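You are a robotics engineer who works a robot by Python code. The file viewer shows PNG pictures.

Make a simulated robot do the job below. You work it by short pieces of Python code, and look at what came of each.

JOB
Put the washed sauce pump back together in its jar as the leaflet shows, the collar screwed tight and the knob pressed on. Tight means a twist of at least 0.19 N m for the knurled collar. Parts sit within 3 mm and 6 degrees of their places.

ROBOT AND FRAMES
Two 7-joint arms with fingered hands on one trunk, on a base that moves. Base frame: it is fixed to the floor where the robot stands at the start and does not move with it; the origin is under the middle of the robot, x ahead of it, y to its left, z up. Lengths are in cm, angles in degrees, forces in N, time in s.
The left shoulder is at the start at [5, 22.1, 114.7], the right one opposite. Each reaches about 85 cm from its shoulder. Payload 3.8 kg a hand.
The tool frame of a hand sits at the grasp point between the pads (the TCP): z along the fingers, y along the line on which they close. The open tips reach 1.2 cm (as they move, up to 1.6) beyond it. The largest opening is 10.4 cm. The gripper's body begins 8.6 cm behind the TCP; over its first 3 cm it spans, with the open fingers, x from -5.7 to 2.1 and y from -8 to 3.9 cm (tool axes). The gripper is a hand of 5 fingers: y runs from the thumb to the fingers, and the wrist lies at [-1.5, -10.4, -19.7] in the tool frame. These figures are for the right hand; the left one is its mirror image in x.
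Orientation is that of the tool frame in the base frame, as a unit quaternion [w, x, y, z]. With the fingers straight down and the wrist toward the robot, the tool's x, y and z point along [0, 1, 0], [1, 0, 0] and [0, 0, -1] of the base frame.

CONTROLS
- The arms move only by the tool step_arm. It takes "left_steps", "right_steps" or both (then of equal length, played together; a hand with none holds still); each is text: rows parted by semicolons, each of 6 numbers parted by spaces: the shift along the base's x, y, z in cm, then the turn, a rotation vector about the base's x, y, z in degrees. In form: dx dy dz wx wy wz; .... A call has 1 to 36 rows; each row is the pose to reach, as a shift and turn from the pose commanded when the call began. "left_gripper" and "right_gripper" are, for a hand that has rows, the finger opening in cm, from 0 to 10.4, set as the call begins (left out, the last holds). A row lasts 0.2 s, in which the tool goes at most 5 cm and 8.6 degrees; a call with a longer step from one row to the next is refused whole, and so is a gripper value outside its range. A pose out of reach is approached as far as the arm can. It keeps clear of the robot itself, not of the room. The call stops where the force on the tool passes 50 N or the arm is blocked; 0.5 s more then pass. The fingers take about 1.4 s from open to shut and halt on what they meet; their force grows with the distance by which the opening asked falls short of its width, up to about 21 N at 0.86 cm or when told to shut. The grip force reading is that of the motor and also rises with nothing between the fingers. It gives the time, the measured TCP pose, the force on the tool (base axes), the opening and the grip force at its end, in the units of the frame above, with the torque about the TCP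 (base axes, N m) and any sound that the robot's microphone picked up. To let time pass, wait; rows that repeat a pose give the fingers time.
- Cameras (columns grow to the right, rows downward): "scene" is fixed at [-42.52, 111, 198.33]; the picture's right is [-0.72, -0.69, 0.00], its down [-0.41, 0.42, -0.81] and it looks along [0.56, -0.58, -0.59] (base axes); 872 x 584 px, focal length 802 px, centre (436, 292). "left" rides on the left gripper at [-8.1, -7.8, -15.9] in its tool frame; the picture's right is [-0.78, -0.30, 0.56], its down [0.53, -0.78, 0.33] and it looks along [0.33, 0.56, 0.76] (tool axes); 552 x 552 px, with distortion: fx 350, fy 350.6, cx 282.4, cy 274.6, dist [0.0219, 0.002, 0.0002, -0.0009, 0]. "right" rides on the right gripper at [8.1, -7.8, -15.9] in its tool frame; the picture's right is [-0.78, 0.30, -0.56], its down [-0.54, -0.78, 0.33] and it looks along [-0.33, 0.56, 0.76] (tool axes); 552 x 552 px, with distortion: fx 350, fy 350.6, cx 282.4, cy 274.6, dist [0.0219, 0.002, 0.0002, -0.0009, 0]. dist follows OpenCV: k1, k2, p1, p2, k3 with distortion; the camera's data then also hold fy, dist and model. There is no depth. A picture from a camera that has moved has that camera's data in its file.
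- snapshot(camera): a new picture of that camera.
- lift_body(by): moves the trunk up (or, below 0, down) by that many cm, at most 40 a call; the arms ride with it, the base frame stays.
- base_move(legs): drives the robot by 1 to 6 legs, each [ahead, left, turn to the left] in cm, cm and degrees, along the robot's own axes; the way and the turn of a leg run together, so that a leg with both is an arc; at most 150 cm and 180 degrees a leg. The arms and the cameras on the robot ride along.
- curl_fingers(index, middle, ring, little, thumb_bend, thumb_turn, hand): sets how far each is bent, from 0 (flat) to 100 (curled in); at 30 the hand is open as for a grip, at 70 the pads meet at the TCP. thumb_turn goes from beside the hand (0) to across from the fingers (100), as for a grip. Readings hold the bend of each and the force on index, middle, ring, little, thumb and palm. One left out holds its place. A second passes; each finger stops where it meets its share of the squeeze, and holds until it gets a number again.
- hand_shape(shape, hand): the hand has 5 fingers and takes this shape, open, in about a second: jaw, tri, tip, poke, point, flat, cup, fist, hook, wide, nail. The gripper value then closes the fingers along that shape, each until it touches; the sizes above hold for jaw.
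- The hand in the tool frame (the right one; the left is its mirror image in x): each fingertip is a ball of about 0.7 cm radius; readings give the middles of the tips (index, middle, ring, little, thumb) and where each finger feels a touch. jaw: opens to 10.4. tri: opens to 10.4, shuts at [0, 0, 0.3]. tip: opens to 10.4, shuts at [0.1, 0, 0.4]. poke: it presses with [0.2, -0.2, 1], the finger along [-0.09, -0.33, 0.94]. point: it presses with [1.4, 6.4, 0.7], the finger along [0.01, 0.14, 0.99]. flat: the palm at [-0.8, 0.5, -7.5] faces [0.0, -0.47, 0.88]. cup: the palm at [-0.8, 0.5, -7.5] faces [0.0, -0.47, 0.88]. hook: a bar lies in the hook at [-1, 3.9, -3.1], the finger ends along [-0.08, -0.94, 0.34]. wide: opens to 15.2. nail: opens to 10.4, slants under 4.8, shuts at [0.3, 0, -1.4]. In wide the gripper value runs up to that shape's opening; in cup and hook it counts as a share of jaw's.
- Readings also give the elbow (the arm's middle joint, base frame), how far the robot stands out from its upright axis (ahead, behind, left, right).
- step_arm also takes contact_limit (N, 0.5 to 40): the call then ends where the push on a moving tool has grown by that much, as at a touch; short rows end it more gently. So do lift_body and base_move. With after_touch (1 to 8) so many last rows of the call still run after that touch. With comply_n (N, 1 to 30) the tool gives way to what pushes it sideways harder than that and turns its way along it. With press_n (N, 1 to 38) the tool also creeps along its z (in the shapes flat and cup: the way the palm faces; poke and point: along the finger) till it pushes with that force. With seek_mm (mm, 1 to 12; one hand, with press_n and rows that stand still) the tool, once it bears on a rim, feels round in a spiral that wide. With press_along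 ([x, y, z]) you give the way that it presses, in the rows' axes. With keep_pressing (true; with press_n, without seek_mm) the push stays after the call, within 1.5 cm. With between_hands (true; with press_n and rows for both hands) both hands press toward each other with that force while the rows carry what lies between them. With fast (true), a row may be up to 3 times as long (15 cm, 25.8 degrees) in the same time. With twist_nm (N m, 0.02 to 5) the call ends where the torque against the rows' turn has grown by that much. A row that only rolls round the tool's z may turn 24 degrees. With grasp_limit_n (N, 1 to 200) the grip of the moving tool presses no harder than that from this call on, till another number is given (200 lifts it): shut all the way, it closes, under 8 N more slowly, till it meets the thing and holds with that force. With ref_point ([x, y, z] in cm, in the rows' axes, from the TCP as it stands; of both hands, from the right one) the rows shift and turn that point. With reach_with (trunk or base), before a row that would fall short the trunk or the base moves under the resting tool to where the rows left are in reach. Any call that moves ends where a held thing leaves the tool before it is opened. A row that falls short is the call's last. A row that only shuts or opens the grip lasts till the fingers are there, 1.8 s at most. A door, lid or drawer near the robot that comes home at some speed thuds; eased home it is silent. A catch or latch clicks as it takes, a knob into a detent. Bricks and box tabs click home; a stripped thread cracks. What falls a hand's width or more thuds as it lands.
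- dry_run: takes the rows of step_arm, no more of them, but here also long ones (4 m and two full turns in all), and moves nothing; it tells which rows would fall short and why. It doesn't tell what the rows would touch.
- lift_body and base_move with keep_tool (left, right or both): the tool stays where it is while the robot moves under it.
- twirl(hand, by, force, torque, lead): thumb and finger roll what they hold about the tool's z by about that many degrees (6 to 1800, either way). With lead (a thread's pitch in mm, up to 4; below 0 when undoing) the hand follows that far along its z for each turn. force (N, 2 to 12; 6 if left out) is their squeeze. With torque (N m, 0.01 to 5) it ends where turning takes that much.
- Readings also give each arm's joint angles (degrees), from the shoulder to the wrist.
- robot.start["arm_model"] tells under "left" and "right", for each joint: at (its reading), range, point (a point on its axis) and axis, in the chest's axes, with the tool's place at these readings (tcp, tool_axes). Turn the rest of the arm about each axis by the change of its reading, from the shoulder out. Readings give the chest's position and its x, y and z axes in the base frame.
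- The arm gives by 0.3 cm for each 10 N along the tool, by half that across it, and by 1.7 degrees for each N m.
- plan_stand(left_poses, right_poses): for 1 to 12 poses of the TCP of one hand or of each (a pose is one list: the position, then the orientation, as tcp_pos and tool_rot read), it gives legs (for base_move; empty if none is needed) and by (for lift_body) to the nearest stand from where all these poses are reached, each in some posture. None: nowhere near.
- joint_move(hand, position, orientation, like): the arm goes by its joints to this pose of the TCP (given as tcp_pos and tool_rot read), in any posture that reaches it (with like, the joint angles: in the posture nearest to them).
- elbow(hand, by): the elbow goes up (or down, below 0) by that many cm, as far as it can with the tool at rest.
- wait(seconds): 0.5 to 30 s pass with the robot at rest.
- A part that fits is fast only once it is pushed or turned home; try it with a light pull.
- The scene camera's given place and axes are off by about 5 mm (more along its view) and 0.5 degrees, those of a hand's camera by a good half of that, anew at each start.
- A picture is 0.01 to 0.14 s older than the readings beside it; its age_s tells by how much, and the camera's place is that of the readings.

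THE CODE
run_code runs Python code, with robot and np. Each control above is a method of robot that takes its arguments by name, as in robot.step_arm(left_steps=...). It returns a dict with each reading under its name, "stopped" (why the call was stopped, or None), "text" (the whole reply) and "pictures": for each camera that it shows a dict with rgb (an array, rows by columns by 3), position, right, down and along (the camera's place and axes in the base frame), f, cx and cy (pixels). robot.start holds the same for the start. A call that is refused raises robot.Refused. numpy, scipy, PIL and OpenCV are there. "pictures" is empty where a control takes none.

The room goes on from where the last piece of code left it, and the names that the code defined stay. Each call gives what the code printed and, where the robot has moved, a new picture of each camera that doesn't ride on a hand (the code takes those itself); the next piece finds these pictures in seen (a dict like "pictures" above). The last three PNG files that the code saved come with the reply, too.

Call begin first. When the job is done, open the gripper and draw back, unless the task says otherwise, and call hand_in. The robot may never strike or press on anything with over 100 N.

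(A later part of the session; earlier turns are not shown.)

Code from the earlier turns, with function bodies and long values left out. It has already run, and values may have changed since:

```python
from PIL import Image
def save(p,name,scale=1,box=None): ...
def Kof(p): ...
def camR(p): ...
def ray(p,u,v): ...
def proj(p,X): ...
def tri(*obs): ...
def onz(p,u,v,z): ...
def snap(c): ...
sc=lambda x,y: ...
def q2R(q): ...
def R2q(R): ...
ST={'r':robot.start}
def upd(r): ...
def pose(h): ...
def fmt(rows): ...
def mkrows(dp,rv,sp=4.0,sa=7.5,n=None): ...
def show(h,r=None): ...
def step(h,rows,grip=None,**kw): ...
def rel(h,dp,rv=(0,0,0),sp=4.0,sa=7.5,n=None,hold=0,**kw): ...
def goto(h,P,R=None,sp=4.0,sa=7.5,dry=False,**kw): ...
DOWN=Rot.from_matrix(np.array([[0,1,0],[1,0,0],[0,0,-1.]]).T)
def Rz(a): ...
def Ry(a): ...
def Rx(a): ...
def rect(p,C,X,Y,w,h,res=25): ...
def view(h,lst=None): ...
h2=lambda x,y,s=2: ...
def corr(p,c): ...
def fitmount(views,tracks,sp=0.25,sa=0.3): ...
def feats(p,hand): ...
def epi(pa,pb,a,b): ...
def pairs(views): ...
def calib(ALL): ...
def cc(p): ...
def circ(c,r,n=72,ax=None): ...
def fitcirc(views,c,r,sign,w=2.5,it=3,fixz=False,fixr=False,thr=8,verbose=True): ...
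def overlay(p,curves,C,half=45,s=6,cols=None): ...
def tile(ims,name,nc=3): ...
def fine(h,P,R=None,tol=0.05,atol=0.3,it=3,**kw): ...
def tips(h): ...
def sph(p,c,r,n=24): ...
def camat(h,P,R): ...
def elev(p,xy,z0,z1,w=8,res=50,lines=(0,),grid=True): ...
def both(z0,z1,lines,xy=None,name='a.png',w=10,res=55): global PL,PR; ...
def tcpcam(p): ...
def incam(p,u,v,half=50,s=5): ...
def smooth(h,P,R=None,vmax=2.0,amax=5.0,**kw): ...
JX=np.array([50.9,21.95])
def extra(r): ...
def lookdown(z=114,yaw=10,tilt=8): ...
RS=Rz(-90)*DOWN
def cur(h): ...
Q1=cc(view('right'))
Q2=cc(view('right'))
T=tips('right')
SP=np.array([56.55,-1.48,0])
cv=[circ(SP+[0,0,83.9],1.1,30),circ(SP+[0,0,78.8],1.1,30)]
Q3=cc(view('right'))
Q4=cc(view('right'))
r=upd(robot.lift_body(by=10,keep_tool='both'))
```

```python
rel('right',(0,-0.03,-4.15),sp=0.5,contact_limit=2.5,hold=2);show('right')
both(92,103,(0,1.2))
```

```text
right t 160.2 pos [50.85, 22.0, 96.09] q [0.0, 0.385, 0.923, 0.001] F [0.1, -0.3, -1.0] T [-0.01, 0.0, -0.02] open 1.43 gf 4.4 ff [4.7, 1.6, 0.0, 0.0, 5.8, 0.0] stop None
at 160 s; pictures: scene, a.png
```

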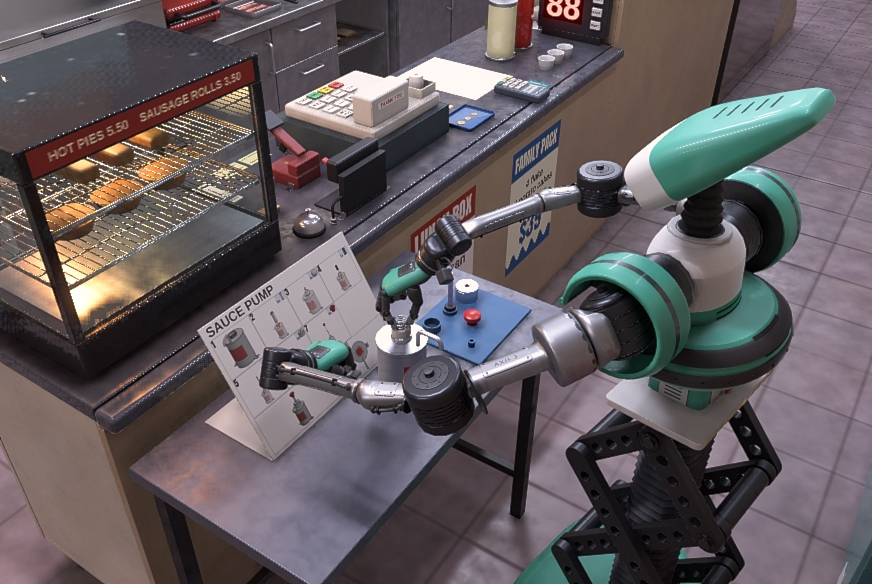

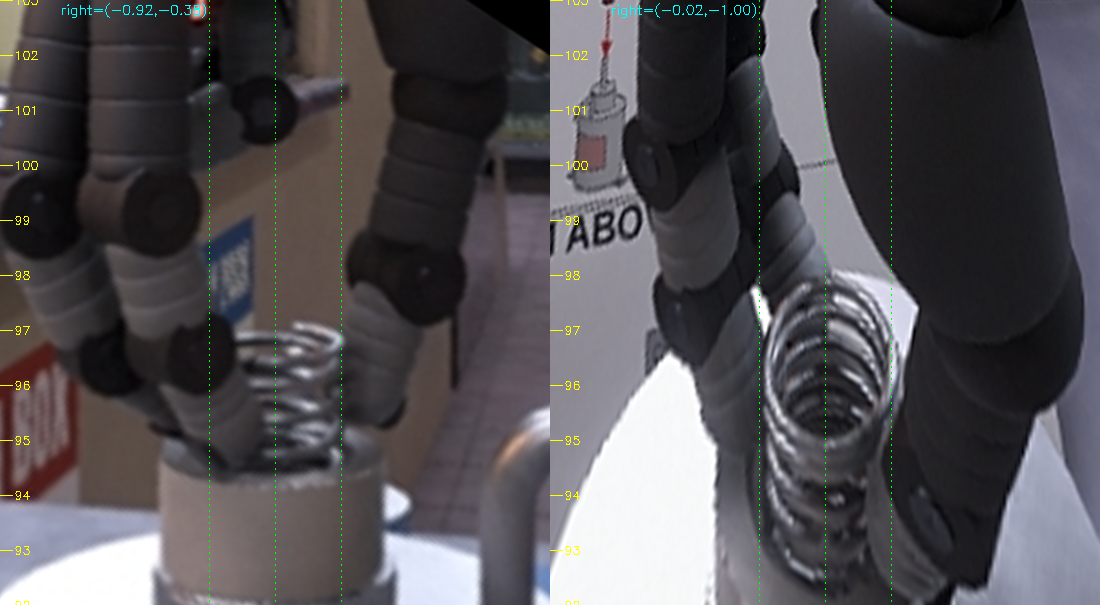

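```python
r=rel('right',(0,0,0),hold=5,grip=3.2);show('right');extra(r)
rel('right',(0,0,7),sp=2)
P,R=lookdown();goto('right',P+[0,0,4],R);goto('right',P,R,contact_limit=4);show('right')
D1=p=cc(view('right'));print(p['position'])
im=overlay(p,[],np.r_[JX,88],50,7)
rel('right',(-1.2,0,0));D2=cc(view('right'))
im2=overlay(D2,[circ(np.r_[JX,z],1.1,24) for z in (90,94.8)],np.r_[JX,88],50,7)
tile([(255*(i/255.)**0.6).astype(np.uint8) for i in (im,im2)],'a.png',2);save(p,'right.png',1.5)
```

```text
right t 162.4 pos [50.85, 22.0, 96.12] q [0.0, 0.385, 0.923, 0.001] F [0.8, 1.4, 0.6] T [0.02, 0.0, 0.0] open 3.13 gf 0.0 ff [0.1, 0.0, 0.1, 0.1, 0.0, 0.0] stop None
   > left_mean force: [-0.2, -0.03, 0.01]
   > right_mean force: [-0.03, 0.03, -0.05]
   > right joints allow a turn about the tool's z of: [50.0, -10.0]
right t 167.5 pos [58.06, 16.67, 96.55] q [-0.069, 0.641, 0.765, -0.005] F [-0.6, -0.2, -0.2] T [0.0, -0.01, 0.02] open 3.13 gf 0.0 ff [0.0, 0.0, 0.0, 0.0, 0.0, 0.0] stop None
[ 50.68  22.19 113.93]
at 168 s; pictures: scene, a.png, right.png
```

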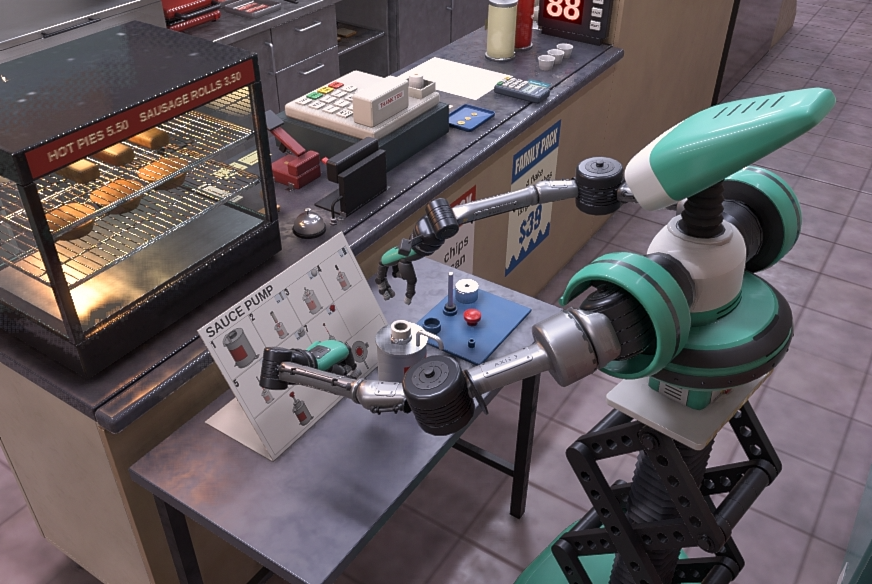

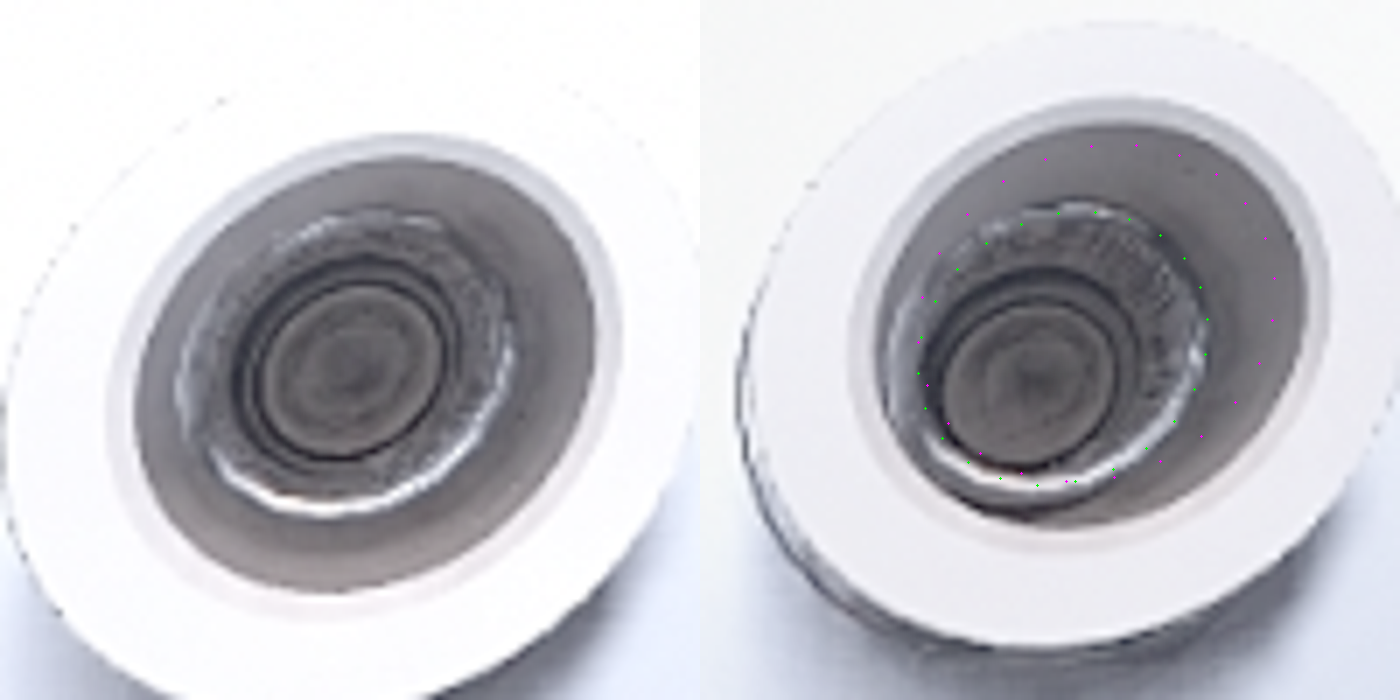

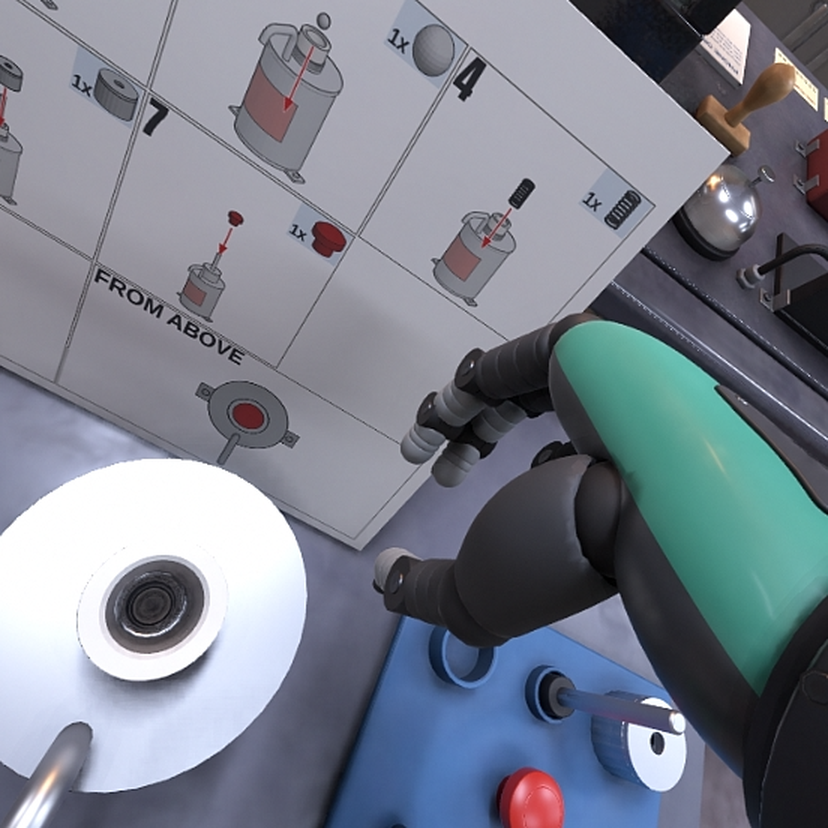

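```python
RP=Rz(15)*DOWN
goto('right',(58,4,101),RP)
goto('right',(60.5,-3.97,94),RP);show('right');print(ST['r']['right_joint angles'])
U1=cc(view('right'))
x=fitcirc([U1],(60.5,-3.97,90.35),.5,-1,fixz=True,w=4)
PX=np.array([60.5,-3.97,0])
cv=[circ(PX+[0,0,90.35],.5,18),circ(PX+[0,0,80.6],1.2,30),circ(PX+[0,0,80.6],.5,18)]
Image.fromarray(overlay(U1,cv,PX+[0,0,86],90,5)).save('a.png')
```

```text
right t 170.6 pos [60.61, -3.82, 93.95] q [0.002, 0.608, 0.794, 0.0] F [-0.2, 0.4, -0.9] T [0.02, 0.0, 0.0] open 3.13 gf 0.0 ff [0.0, 0.0, 0.1, 0.0, 0.0, 0.1] stop None
[89.2, 27.5, -97.4, 82.4, -122.0, 53.6, -127.7]
circle [60.41 -3.82 90.35  0.47] n [72] med 0.21
at 171 s; pictures: scene, a.png
```

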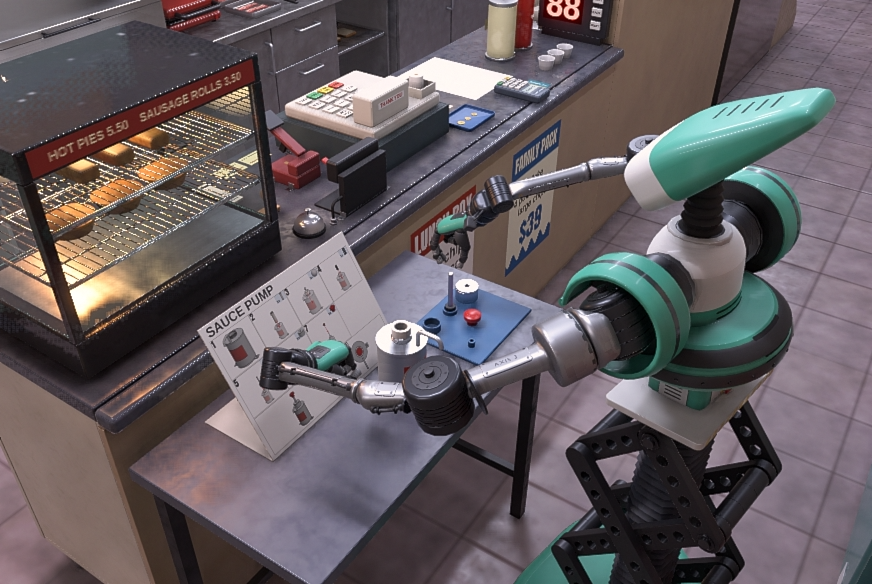

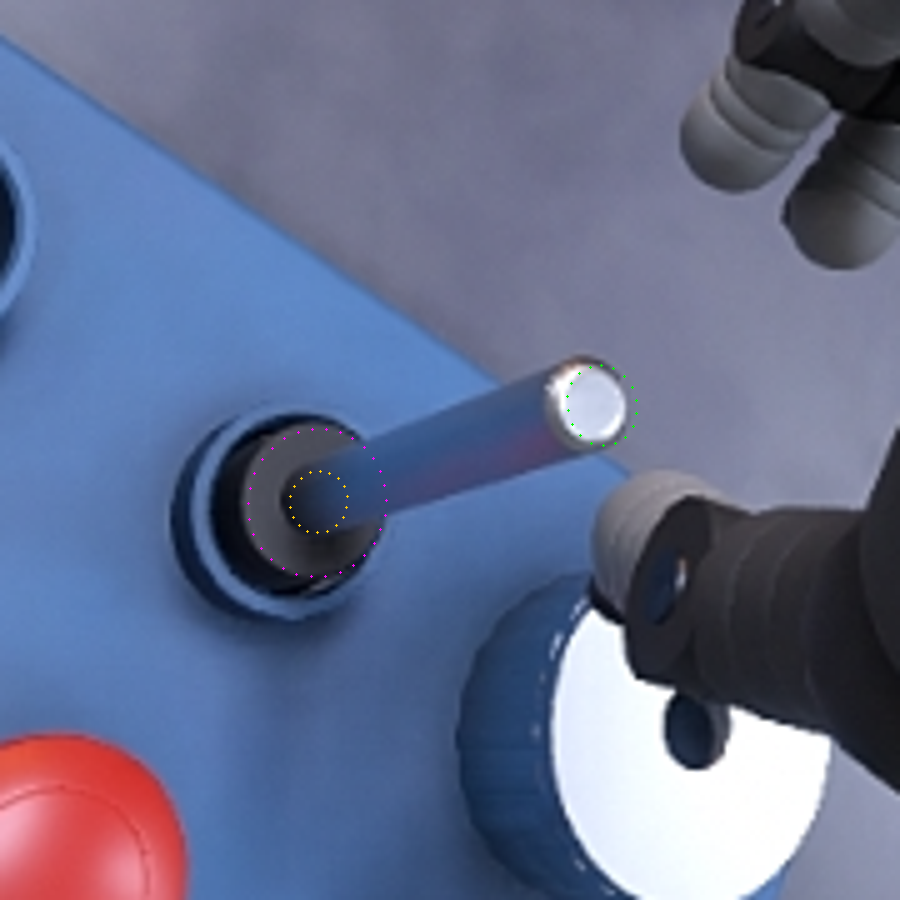

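```python
tgt=np.array([60.5,-3.95,88.6])+RP.apply([0,0.03,0])
rel('right',tgt-cur('right'),sp=1,contact_limit=2.5,hold=1);show('right');print(cur('right'))
U2=cc(view('right'))
T=tips('right')
cv=[circ(PX+[0,0,90.15],.5,18),circ(PX+[0,0,88.25],.6,18),circ(PX+[0,0,80.5],1.25,30)]
Image.fromarray(overlay(U2,cv+[sph(U2,T[i],.7) for i in (0,1,4)],PX+[0,0,86],90,5)).save('a.png')
```

```text
right t 173.2 pos [60.78, -4.0, 88.7] q [0.002, 0.608, 0.794, 0.0] F [-0.6, -0.5, 0.8] T [-0.01, 0.01, 0.02] open 3.13 gf 0.0 ff [0.1, 0.1, 0.0, 0.0, 0.0, 0.0] stop None
[60.77 -3.94 88.77]
at 173 s; pictures: scene, a.png
```

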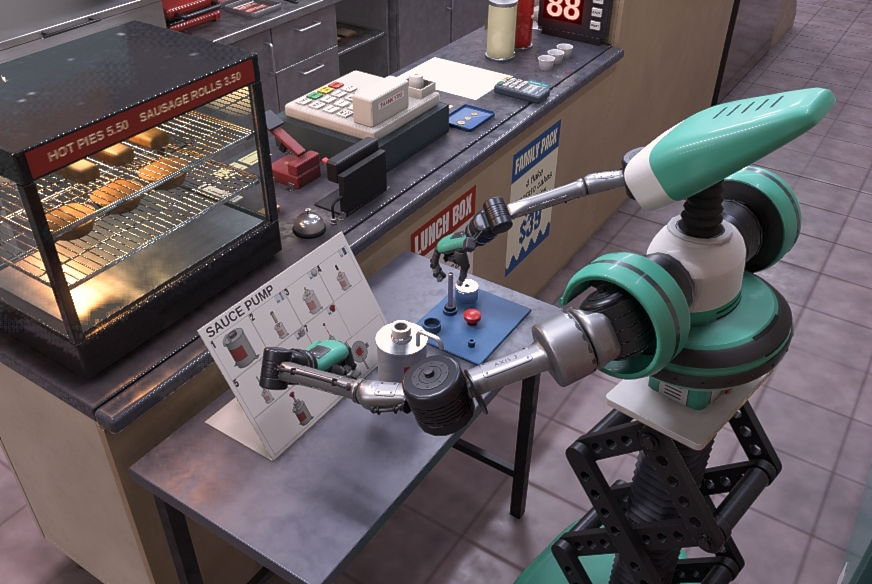

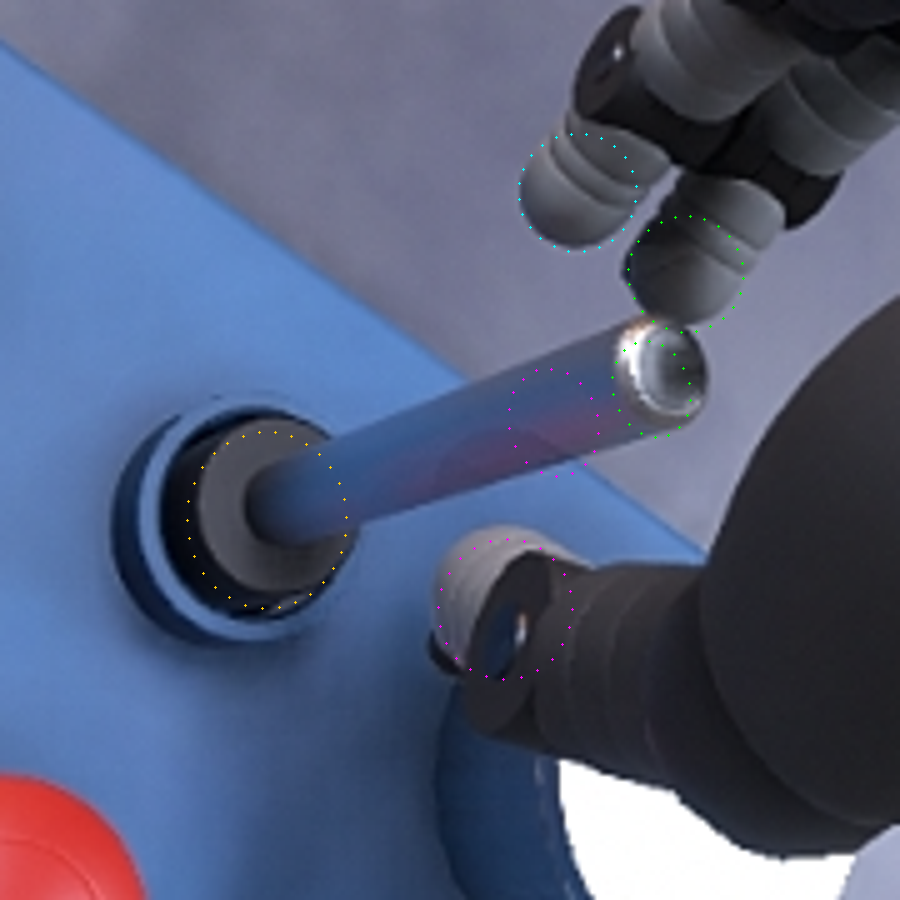

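```python
r=rel('right',(0,0,0),hold=5,grip=0,grasp_limit_n=7);show('right');print(r['right_fingertips'])
r=rel('right',(0,0,0),hold=3,grip=0,grasp_limit_n=10);show('right');print(r['right_fingertips'])
U3=cc(view('right'))
r=rel('right',(0,0,2.5),sp=0.5,hold=1,contact_limit=4);show('right')
U4=cc(view('right'))
tile([incam(p,250,345,70,4) for p in (U2,U3,U4)],'a.png',3)
```

```text
right t 175.8 pos [60.78, -4.02, 88.71] q [0.002, 0.609, 0.794, 0.0] F [0.2, -0.4, -0.5] T [0.0, 0.02, -0.01] open 0.2 gf 7.2 ff [5.8, 3.1, 0.0, 0.0, 5.8, 0.0] stop None
[[0.93, 1.09, 0.4], [-0.8, 0.34, 0.27], [-2.48, -0.61, -6.49], [-3.65, -0.63, -6.95], [0.01, -0.94, 0.28]]
right t 176.6 pos [60.78, -4.02, 88.72] q [0.002, 0.608, 0.794, 0.0] F [-0.6, -0.6, -0.2] T [-0.01, -0.01, -0.01] open 0.1 gf 7.5 ff [5.9, 2.4, 0.0, 0.0, 5.4, 0.1] stop None
[[1.04, 1.09, 0.4], [-0.87, 0.29, 0.42], [-2.49, -0.47, -6.54], [-3.66, -0.54, -7.1], [0.03, -0.84, 0.32]]
right t 178.1 pos [60.67, -4.03, 91.18] q [0.002, 0.609, 0.794, 0.0] F [0.1, 0.9, -1.3] T [0.01, 0.03, -0.01] open 0.1 gf 6.7 ff [7.3, 2.8, 0.0, 0.0, 5.7, 0.1] stop None
at 178 s; pictures: scene, a.png
```

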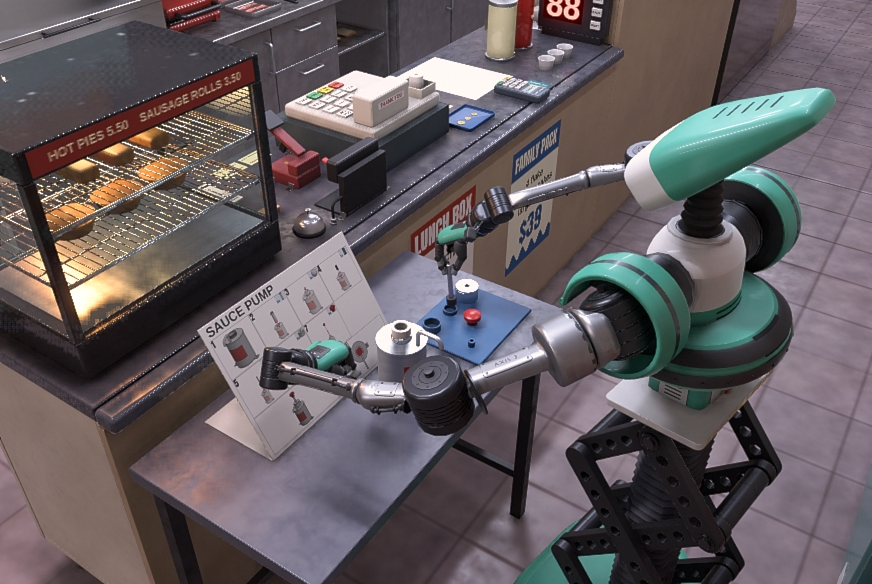

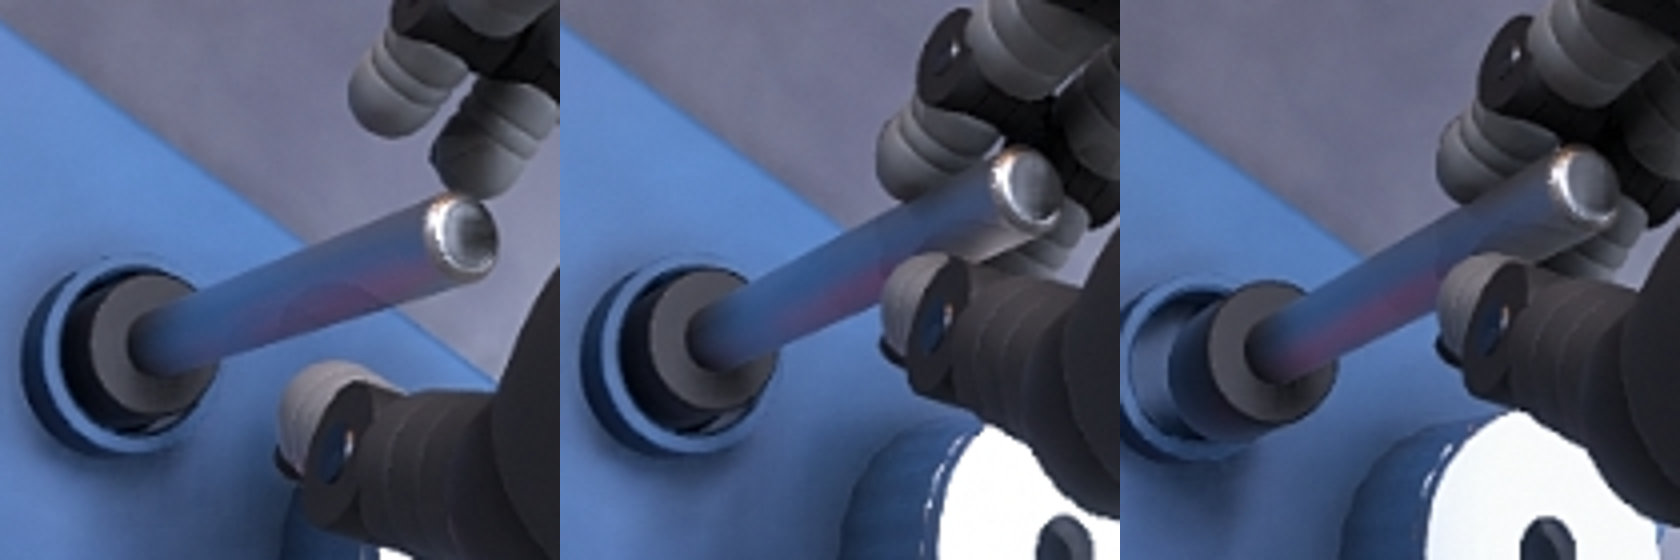

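```python
r=upd(robot.wait(seconds=2));show('right');print(r['right_fingertips']);extra(r)
U5=cc(view('right'))
r=rel('right',(0,0,1),sp=0.5,hold=1);r=rel('right',(0,0,-1),sp=0.5,hold=1);show('right')
U6=cc(view('right'))
tile([incam(p,250,345,70,4) for p in (U4,U5,U6)],'a.png',3)
```

```text
right t 180.1 pos [60.66, -4.02, 91.16] q [0.002, 0.608, 0.794, 0.0] F [0.8, -0.6, -0.5] T [0.0, 0.01, 0.02] open 0.1 gf 7.1 ff [7.3, 2.9, 0.1, 0.0, 5.7, 0.0] stop None
[[0.89, 1.11, 0.42], [-0.87, 0.29, 0.42], [-2.49, -0.47, -6.54], [-3.66, -0.54, -7.1], [-0.01, -0.99, 0.27]]
   > left_mean force: [0.05, -0.08, -0.03]
   > right_mean force: [-0.06, -0.14, -0.48]
   > right_touch: [[0.54, 0.7, 0.31], [-0.25, 0.29, 0.36], -, -, [0.2, -0.28, 0.32]]
right t 181.7 pos [60.64, -4.0, 91.26] q [0.002, 0.608, 0.794, -0.001] F [-0.2, 0.6, -0.5] T [-0.01, 0.0, -0.05] open 0.1 gf 7.1 ff [7.4, 2.9, 0.0, 0.0, 5.6, 0.1] stop None
at 182 s; pictures: scene, a.png
```

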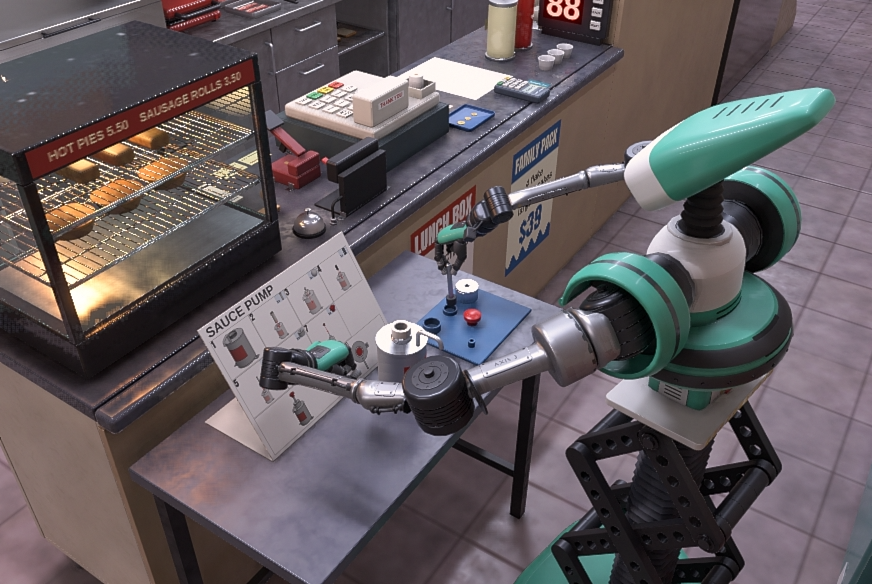

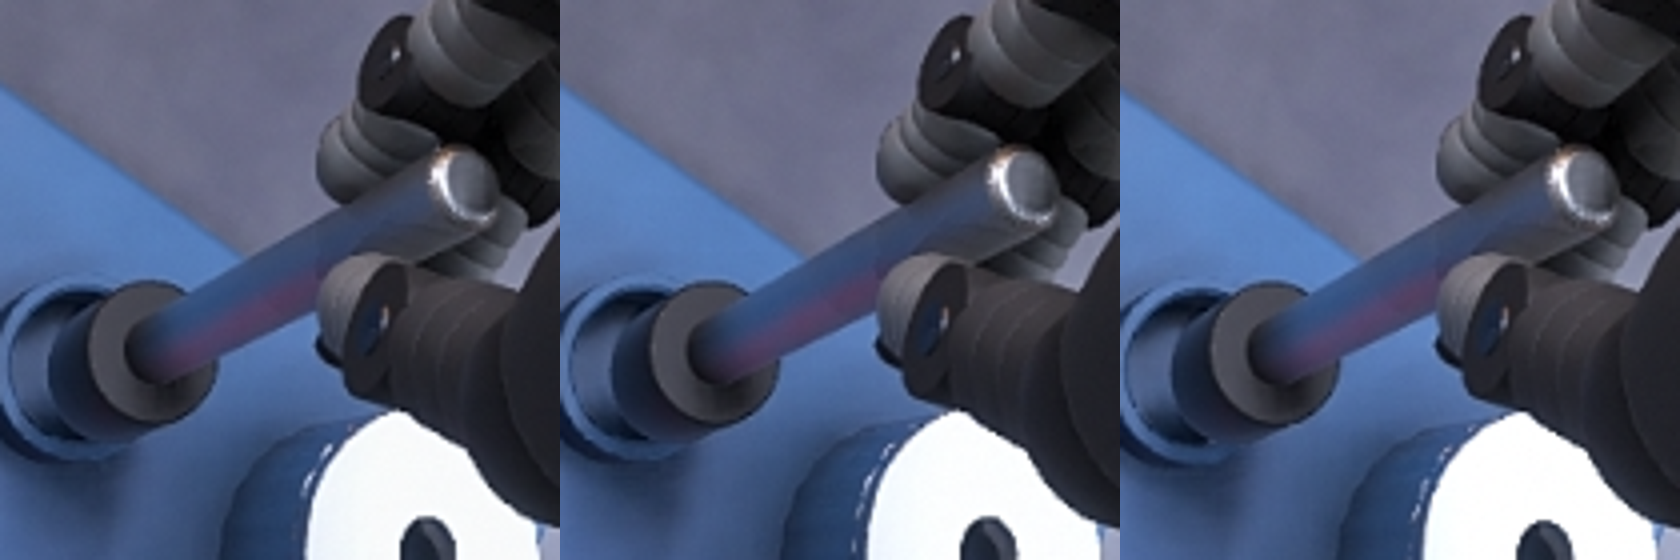

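```python
smooth('right',(60.5,-3.5,108.5),RP,vmax=3);show('right')
RJ=Rz(35)*DOWN
smooth('right',(50.9,21.95,108.5),RJ,vmax=2.5);show('right')
rel('right',(0,0,-2.2),sp=0.7,contact_limit=2.5);show('right');print(ST['r']['right_joint angles'])
both(92,109,(0,0.6,1.25),w=10,res=55)
```

```text
right t 184.1 pos [60.57, -3.5, 108.5] q [-0.002, 0.609, 0.793, 0.002] F [0.2, 0.0, -0.2] T [-0.01, 0.04, 0.02] open 0.1 gf 6.6 ff [7.2, 2.9, 0.1, 0.0, 5.6, 0.0] stop None
right t 188.2 pos [50.7, 21.95, 108.53] q [-0.001, 0.462, 0.887, 0.001] F [0.0, 0.2, -0.1] T [-0.02, -0.01, 0.02] open 0.11 gf 7.8 ff [7.2, 2.9, 0.0, 0.0, 5.6, 0.1] stop None
right t 189.6 pos [50.74, 21.85, 106.33] q [-0.001, 0.462, 0.887, 0.001] F [0.2, 0.0, -0.3] T [0.02, 0.0, 0.04] open 0.07 gf 7.3 ff [6.9, 2.9, 0.1, 0.1, 5.3, 0.0] stop None
[99.5, -5.7, -90.2, 69.1, -110.0, 63.6, -134.2]
at 190 s; pictures: scene, a.png
```

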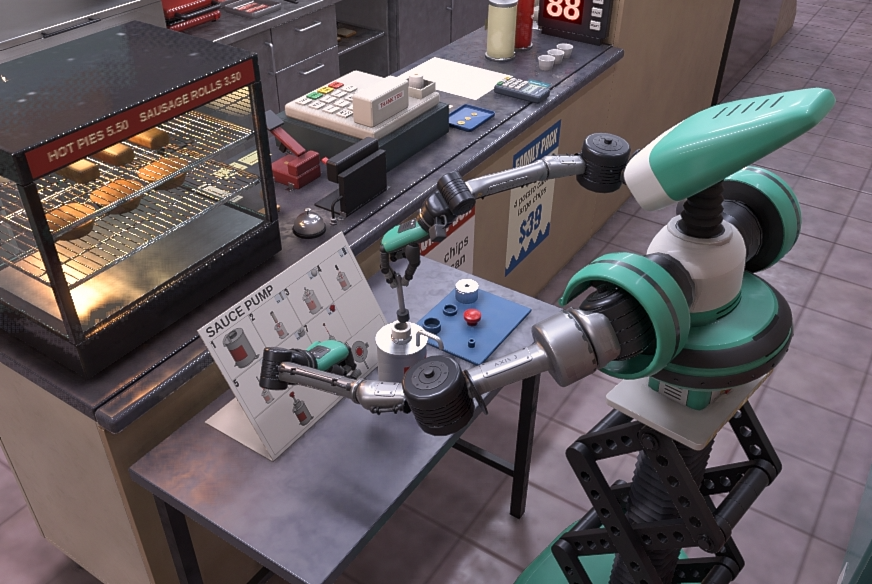

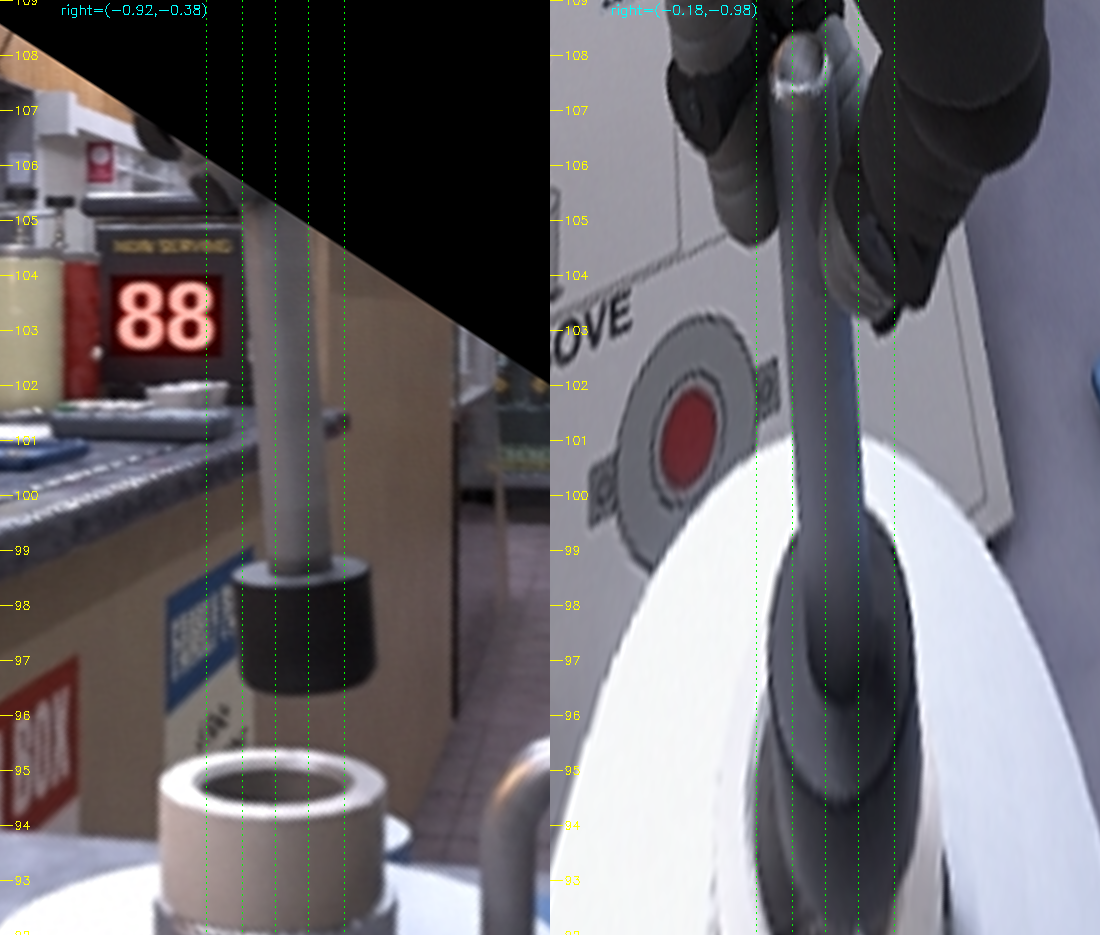

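```python
def solve2(a,b):
    def X(p):
        d=JX-p['position'][:2];d/=np.linalg.norm(d);return [d[1],-d[0]]
    return np.linalg.solve(np.array([X(PL),X(PR)]),[a,b])
d=np.r_[solve2(0.063,0.083),-1];d/=np.linalg.norm(d)
rv=np.degrees(np.cross(d,[0,0,-1]));off=solve2(0.60,0.24);print(rv,off)
rel('right',np.r_[-off,0],rv,n=4,ref_point=[-0.35,-0.27,-8.7]);show('right')
rel('right',(0,0,-1),sp=0.5,contact_limit=2.5);show('right')
both(92,109,(0,0.6,1.25),w=10,res=55)
```

```text
[ 4.44 -2.06  0.  ] [-0.59 -0.14]
right t 190.8 pos [51.09, 21.28, 106.27] q [-0.002, 0.461, 0.886, 0.042] F [1.0, -0.4, -0.5] T [0.01, 0.0, -0.04] open 0.0 gf 6.7 ff [6.6, 2.9, 0.0, 0.0, 5.2, 0.1] stop None
right t 191.7 pos [51.03, 21.34, 105.32] q [-0.003, 0.462, 0.886, 0.042] F [-0.5, -0.7, -1.3] T [0.01, 0.0, 0.01] open 0.0 gf 7.1 ff [6.5, 2.9, 0.0, 0.1, 5.2, 0.0] stop None
at 192 s; pictures: scene, a.png
```

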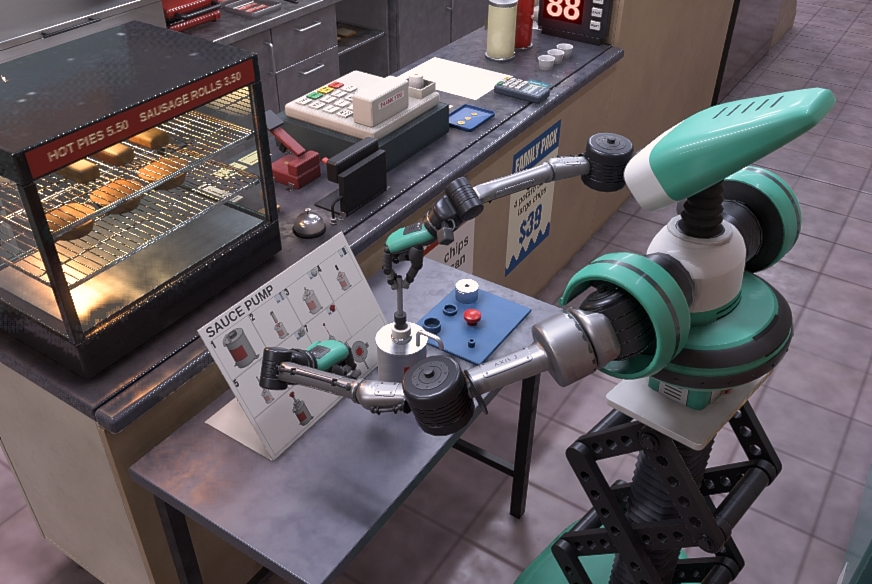

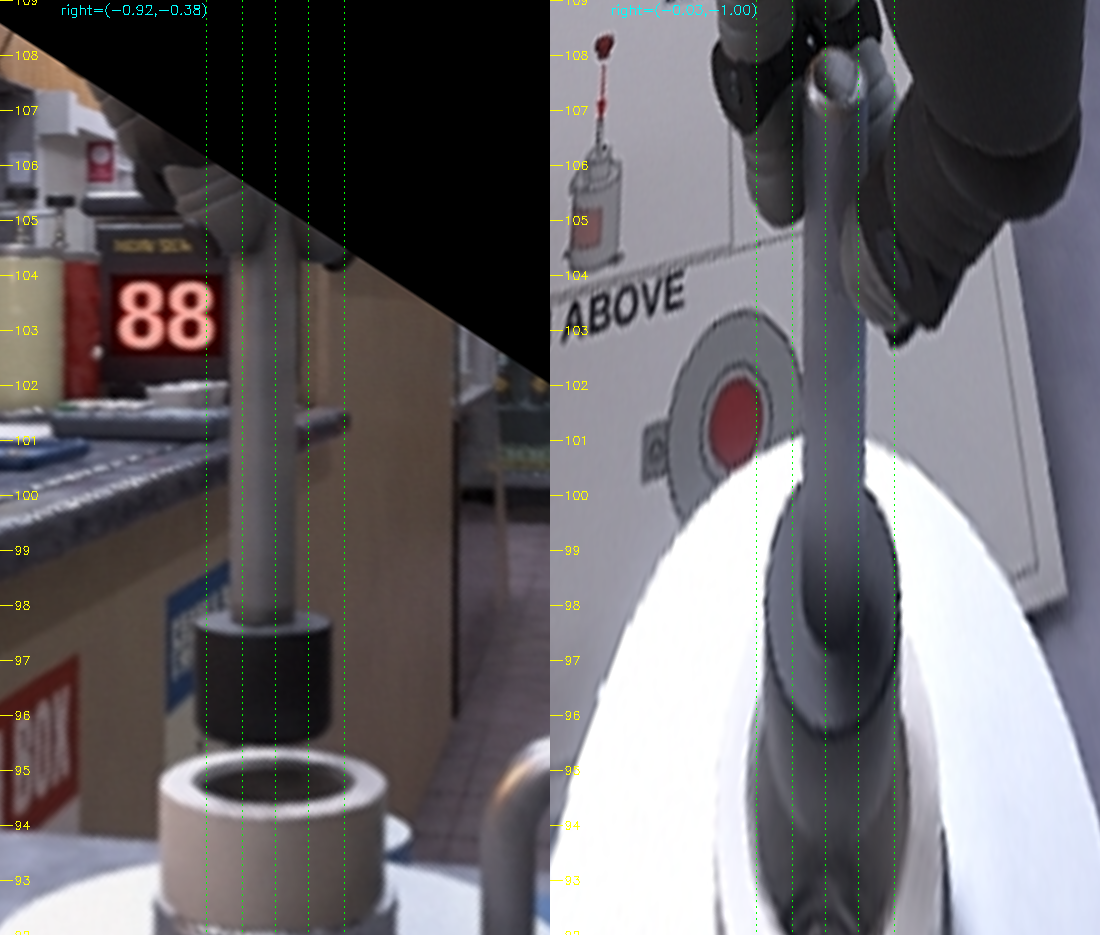

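```python
off=solve2(-0.17,0.05);print(off)
rel('right',np.r_[-off,0]);show('right')
rel('right',(0,0,-3.5),sp=0.3,contact_limit=3,hold=2);show('right');extra(ST['r'])
both(92,109,(0,0.6,1.25),w=10,res=55)
```

```text
[ 0.21 -0.06]
right t 192.3 pos [50.96, 21.36, 105.32] q [-0.003, 0.462, 0.886, 0.042] F [-0.1, 0.0, -0.6] T [0.02, 0.02, -0.02] open 0.0 gf 6.7 ff [6.7, 3.1, 0.1, 0.0, 5.1, 0.0] stop None
right t 195.3 pos [50.86, 21.38, 101.75] q [-0.002, 0.462, 0.886, 0.041] F [0.2, 0.0, -0.7] T [-0.02, 0.01, 0.02] open 0.0 gf 7.1 ff [6.7, 3.0, 0.1, 0.1, 5.3, 0.1] stop None
   > left_mean force: [-0.02, -0.23, 0.38]
   > right_mean force: [-0.39, 0.16, -0.37]
   > right_touch: [[0.58, 0.88, 0.39], [-0.22, 0.31, 0.4], -, -, [0.14, -0.28, 0.32]]
   > right joints allow a turn about the tool's z of: [60.0, -20.0]
at 195 s; pictures: scene, a.png
```

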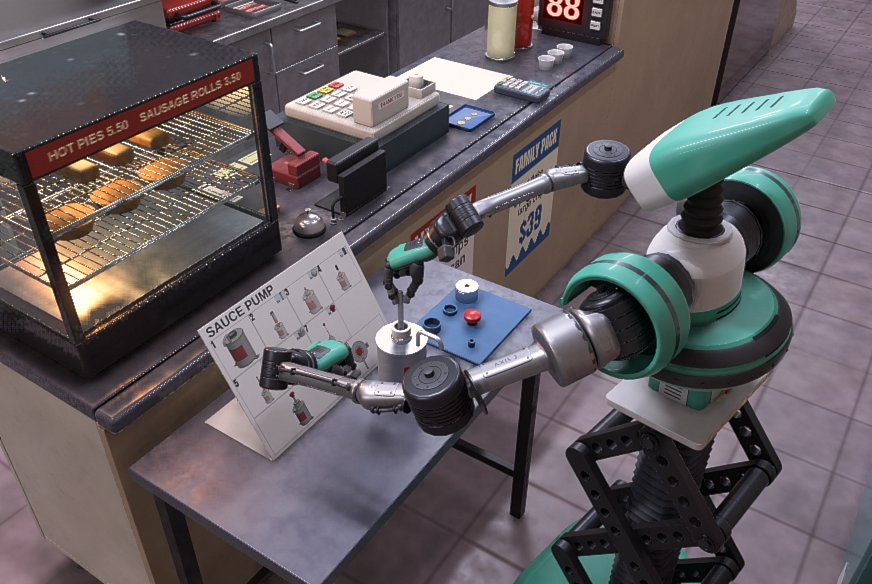

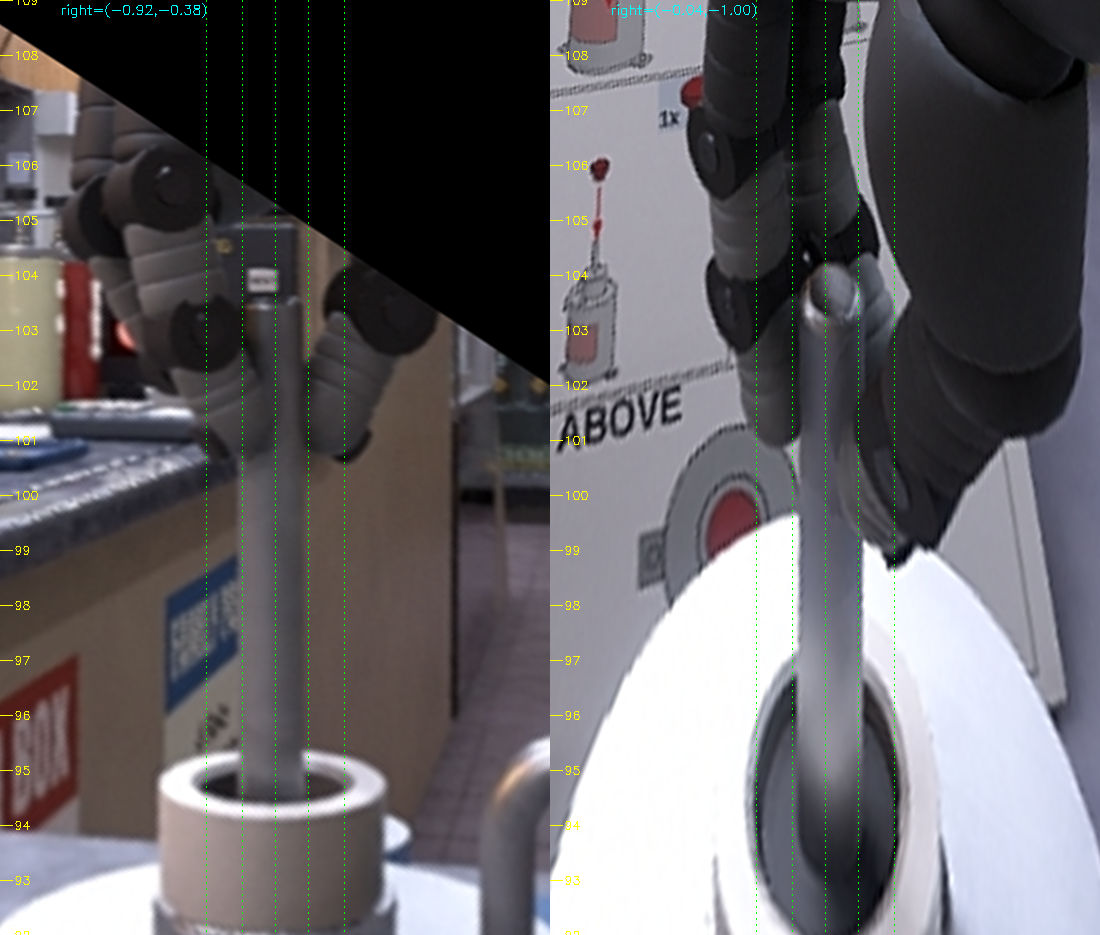

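```python
for i in range(8):
    r=rel('right',(0,0,-0.45),n=2,hold=3,contact_limit=3);print(r['right_tcp_pos'],r.get('right_mean force'),r['stopped'])
    f=r.get('right_mean force',r['right_force'])
    if r['stopped'] or f[2]>1.2: break
both(92,109,(0,0.6,1.25),w=10,res=55)
```

```text
[50.88, 21.42, 101.55] [-0.18, 0.21, -1.01] None
[50.87, 21.4, 100.93] [-0.08, 0.01, -0.61] None
[50.9, 21.52, 100.56] [0.05, -0.51, -0.33] None
[50.87, 21.47, 99.91] [-0.07, -0.02, -0.62] None
[50.8, 21.45, 99.75] [-0.69, -0.03, 2.42] stopped in row 4 (right hand): the force on the tool changed by as much as was asked; the commanded pose now lies on the row's line, as far along as the tool got
at 201 s; pictures: scene, a.png
```

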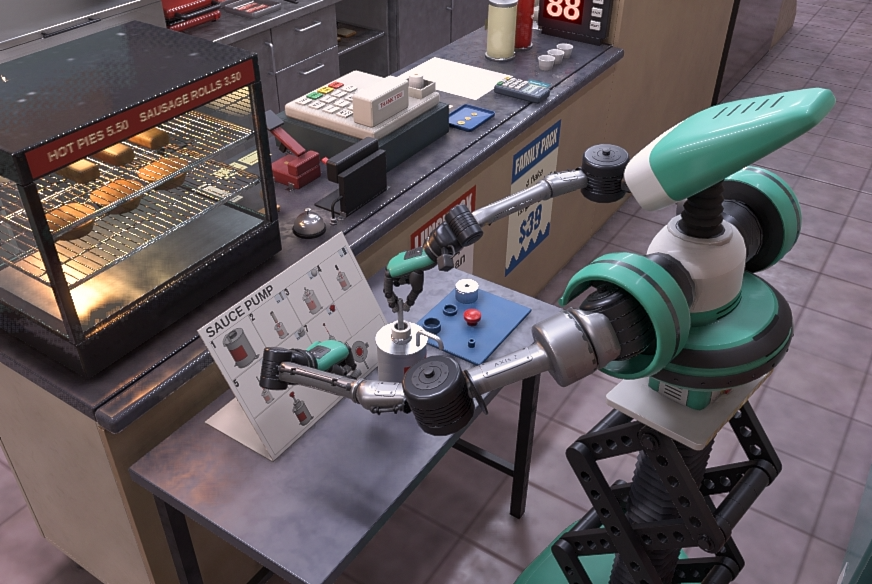

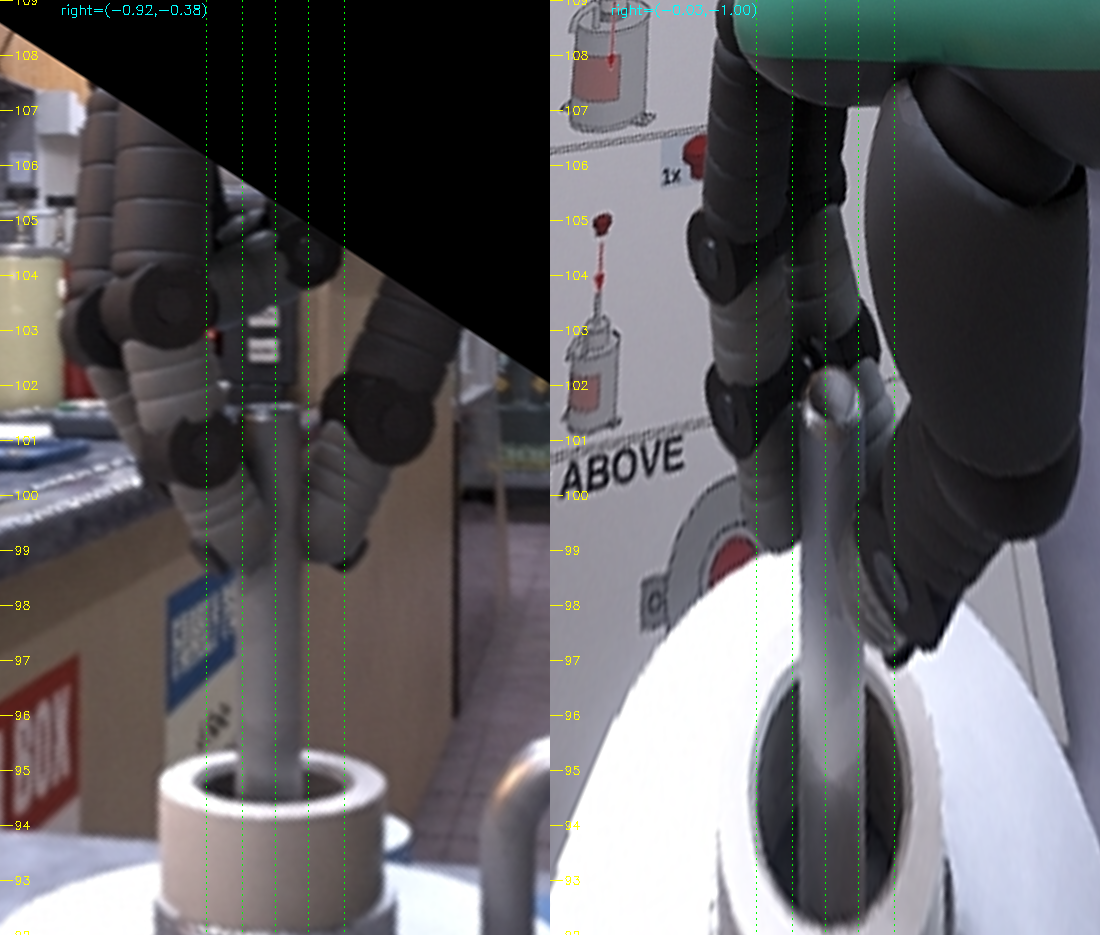

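```python
rel('right',(0,0,0.08))
r=rel('right',(0,0,0),hold=5,grip=3.5);show('right');extra(r)
rel('right',(0,0,6),sp=1.5,contact_limit=3);show('right')
both(92,105,(0,0.6),w=10,res=60)
```

```text
right t 204.4 pos [50.9, 21.53, 99.9] q [-0.002, 0.461, 0.886, 0.041] F [-0.4, -0.4, -0.9] T [0.04, 0.04, -0.01] open 3.62 gf 0.0 ff [0.0, 0.0, 0.0, 0.0, 0.1, 0.1] stop None
   > left_mean force: [0.09, -0.02, 0.01]
   > right_mean force: [0.11, -0.13, -0.15]
   > right joints allow a turn about the tool's z of: [60.0, -20.0]
right t 207.2 pos [50.77, 21.52, 105.76] q [-0.002, 0.461, 0.886, 0.041] F [0.2, -0.2, -0.1] T [0.01, -0.04, -0.03] open 3.62 gf 0.0 ff [0.1, 0.0, 0.1, 0.1, 0.0, 0.1] stop None
at 207 s; pictures: scene, a.png
```

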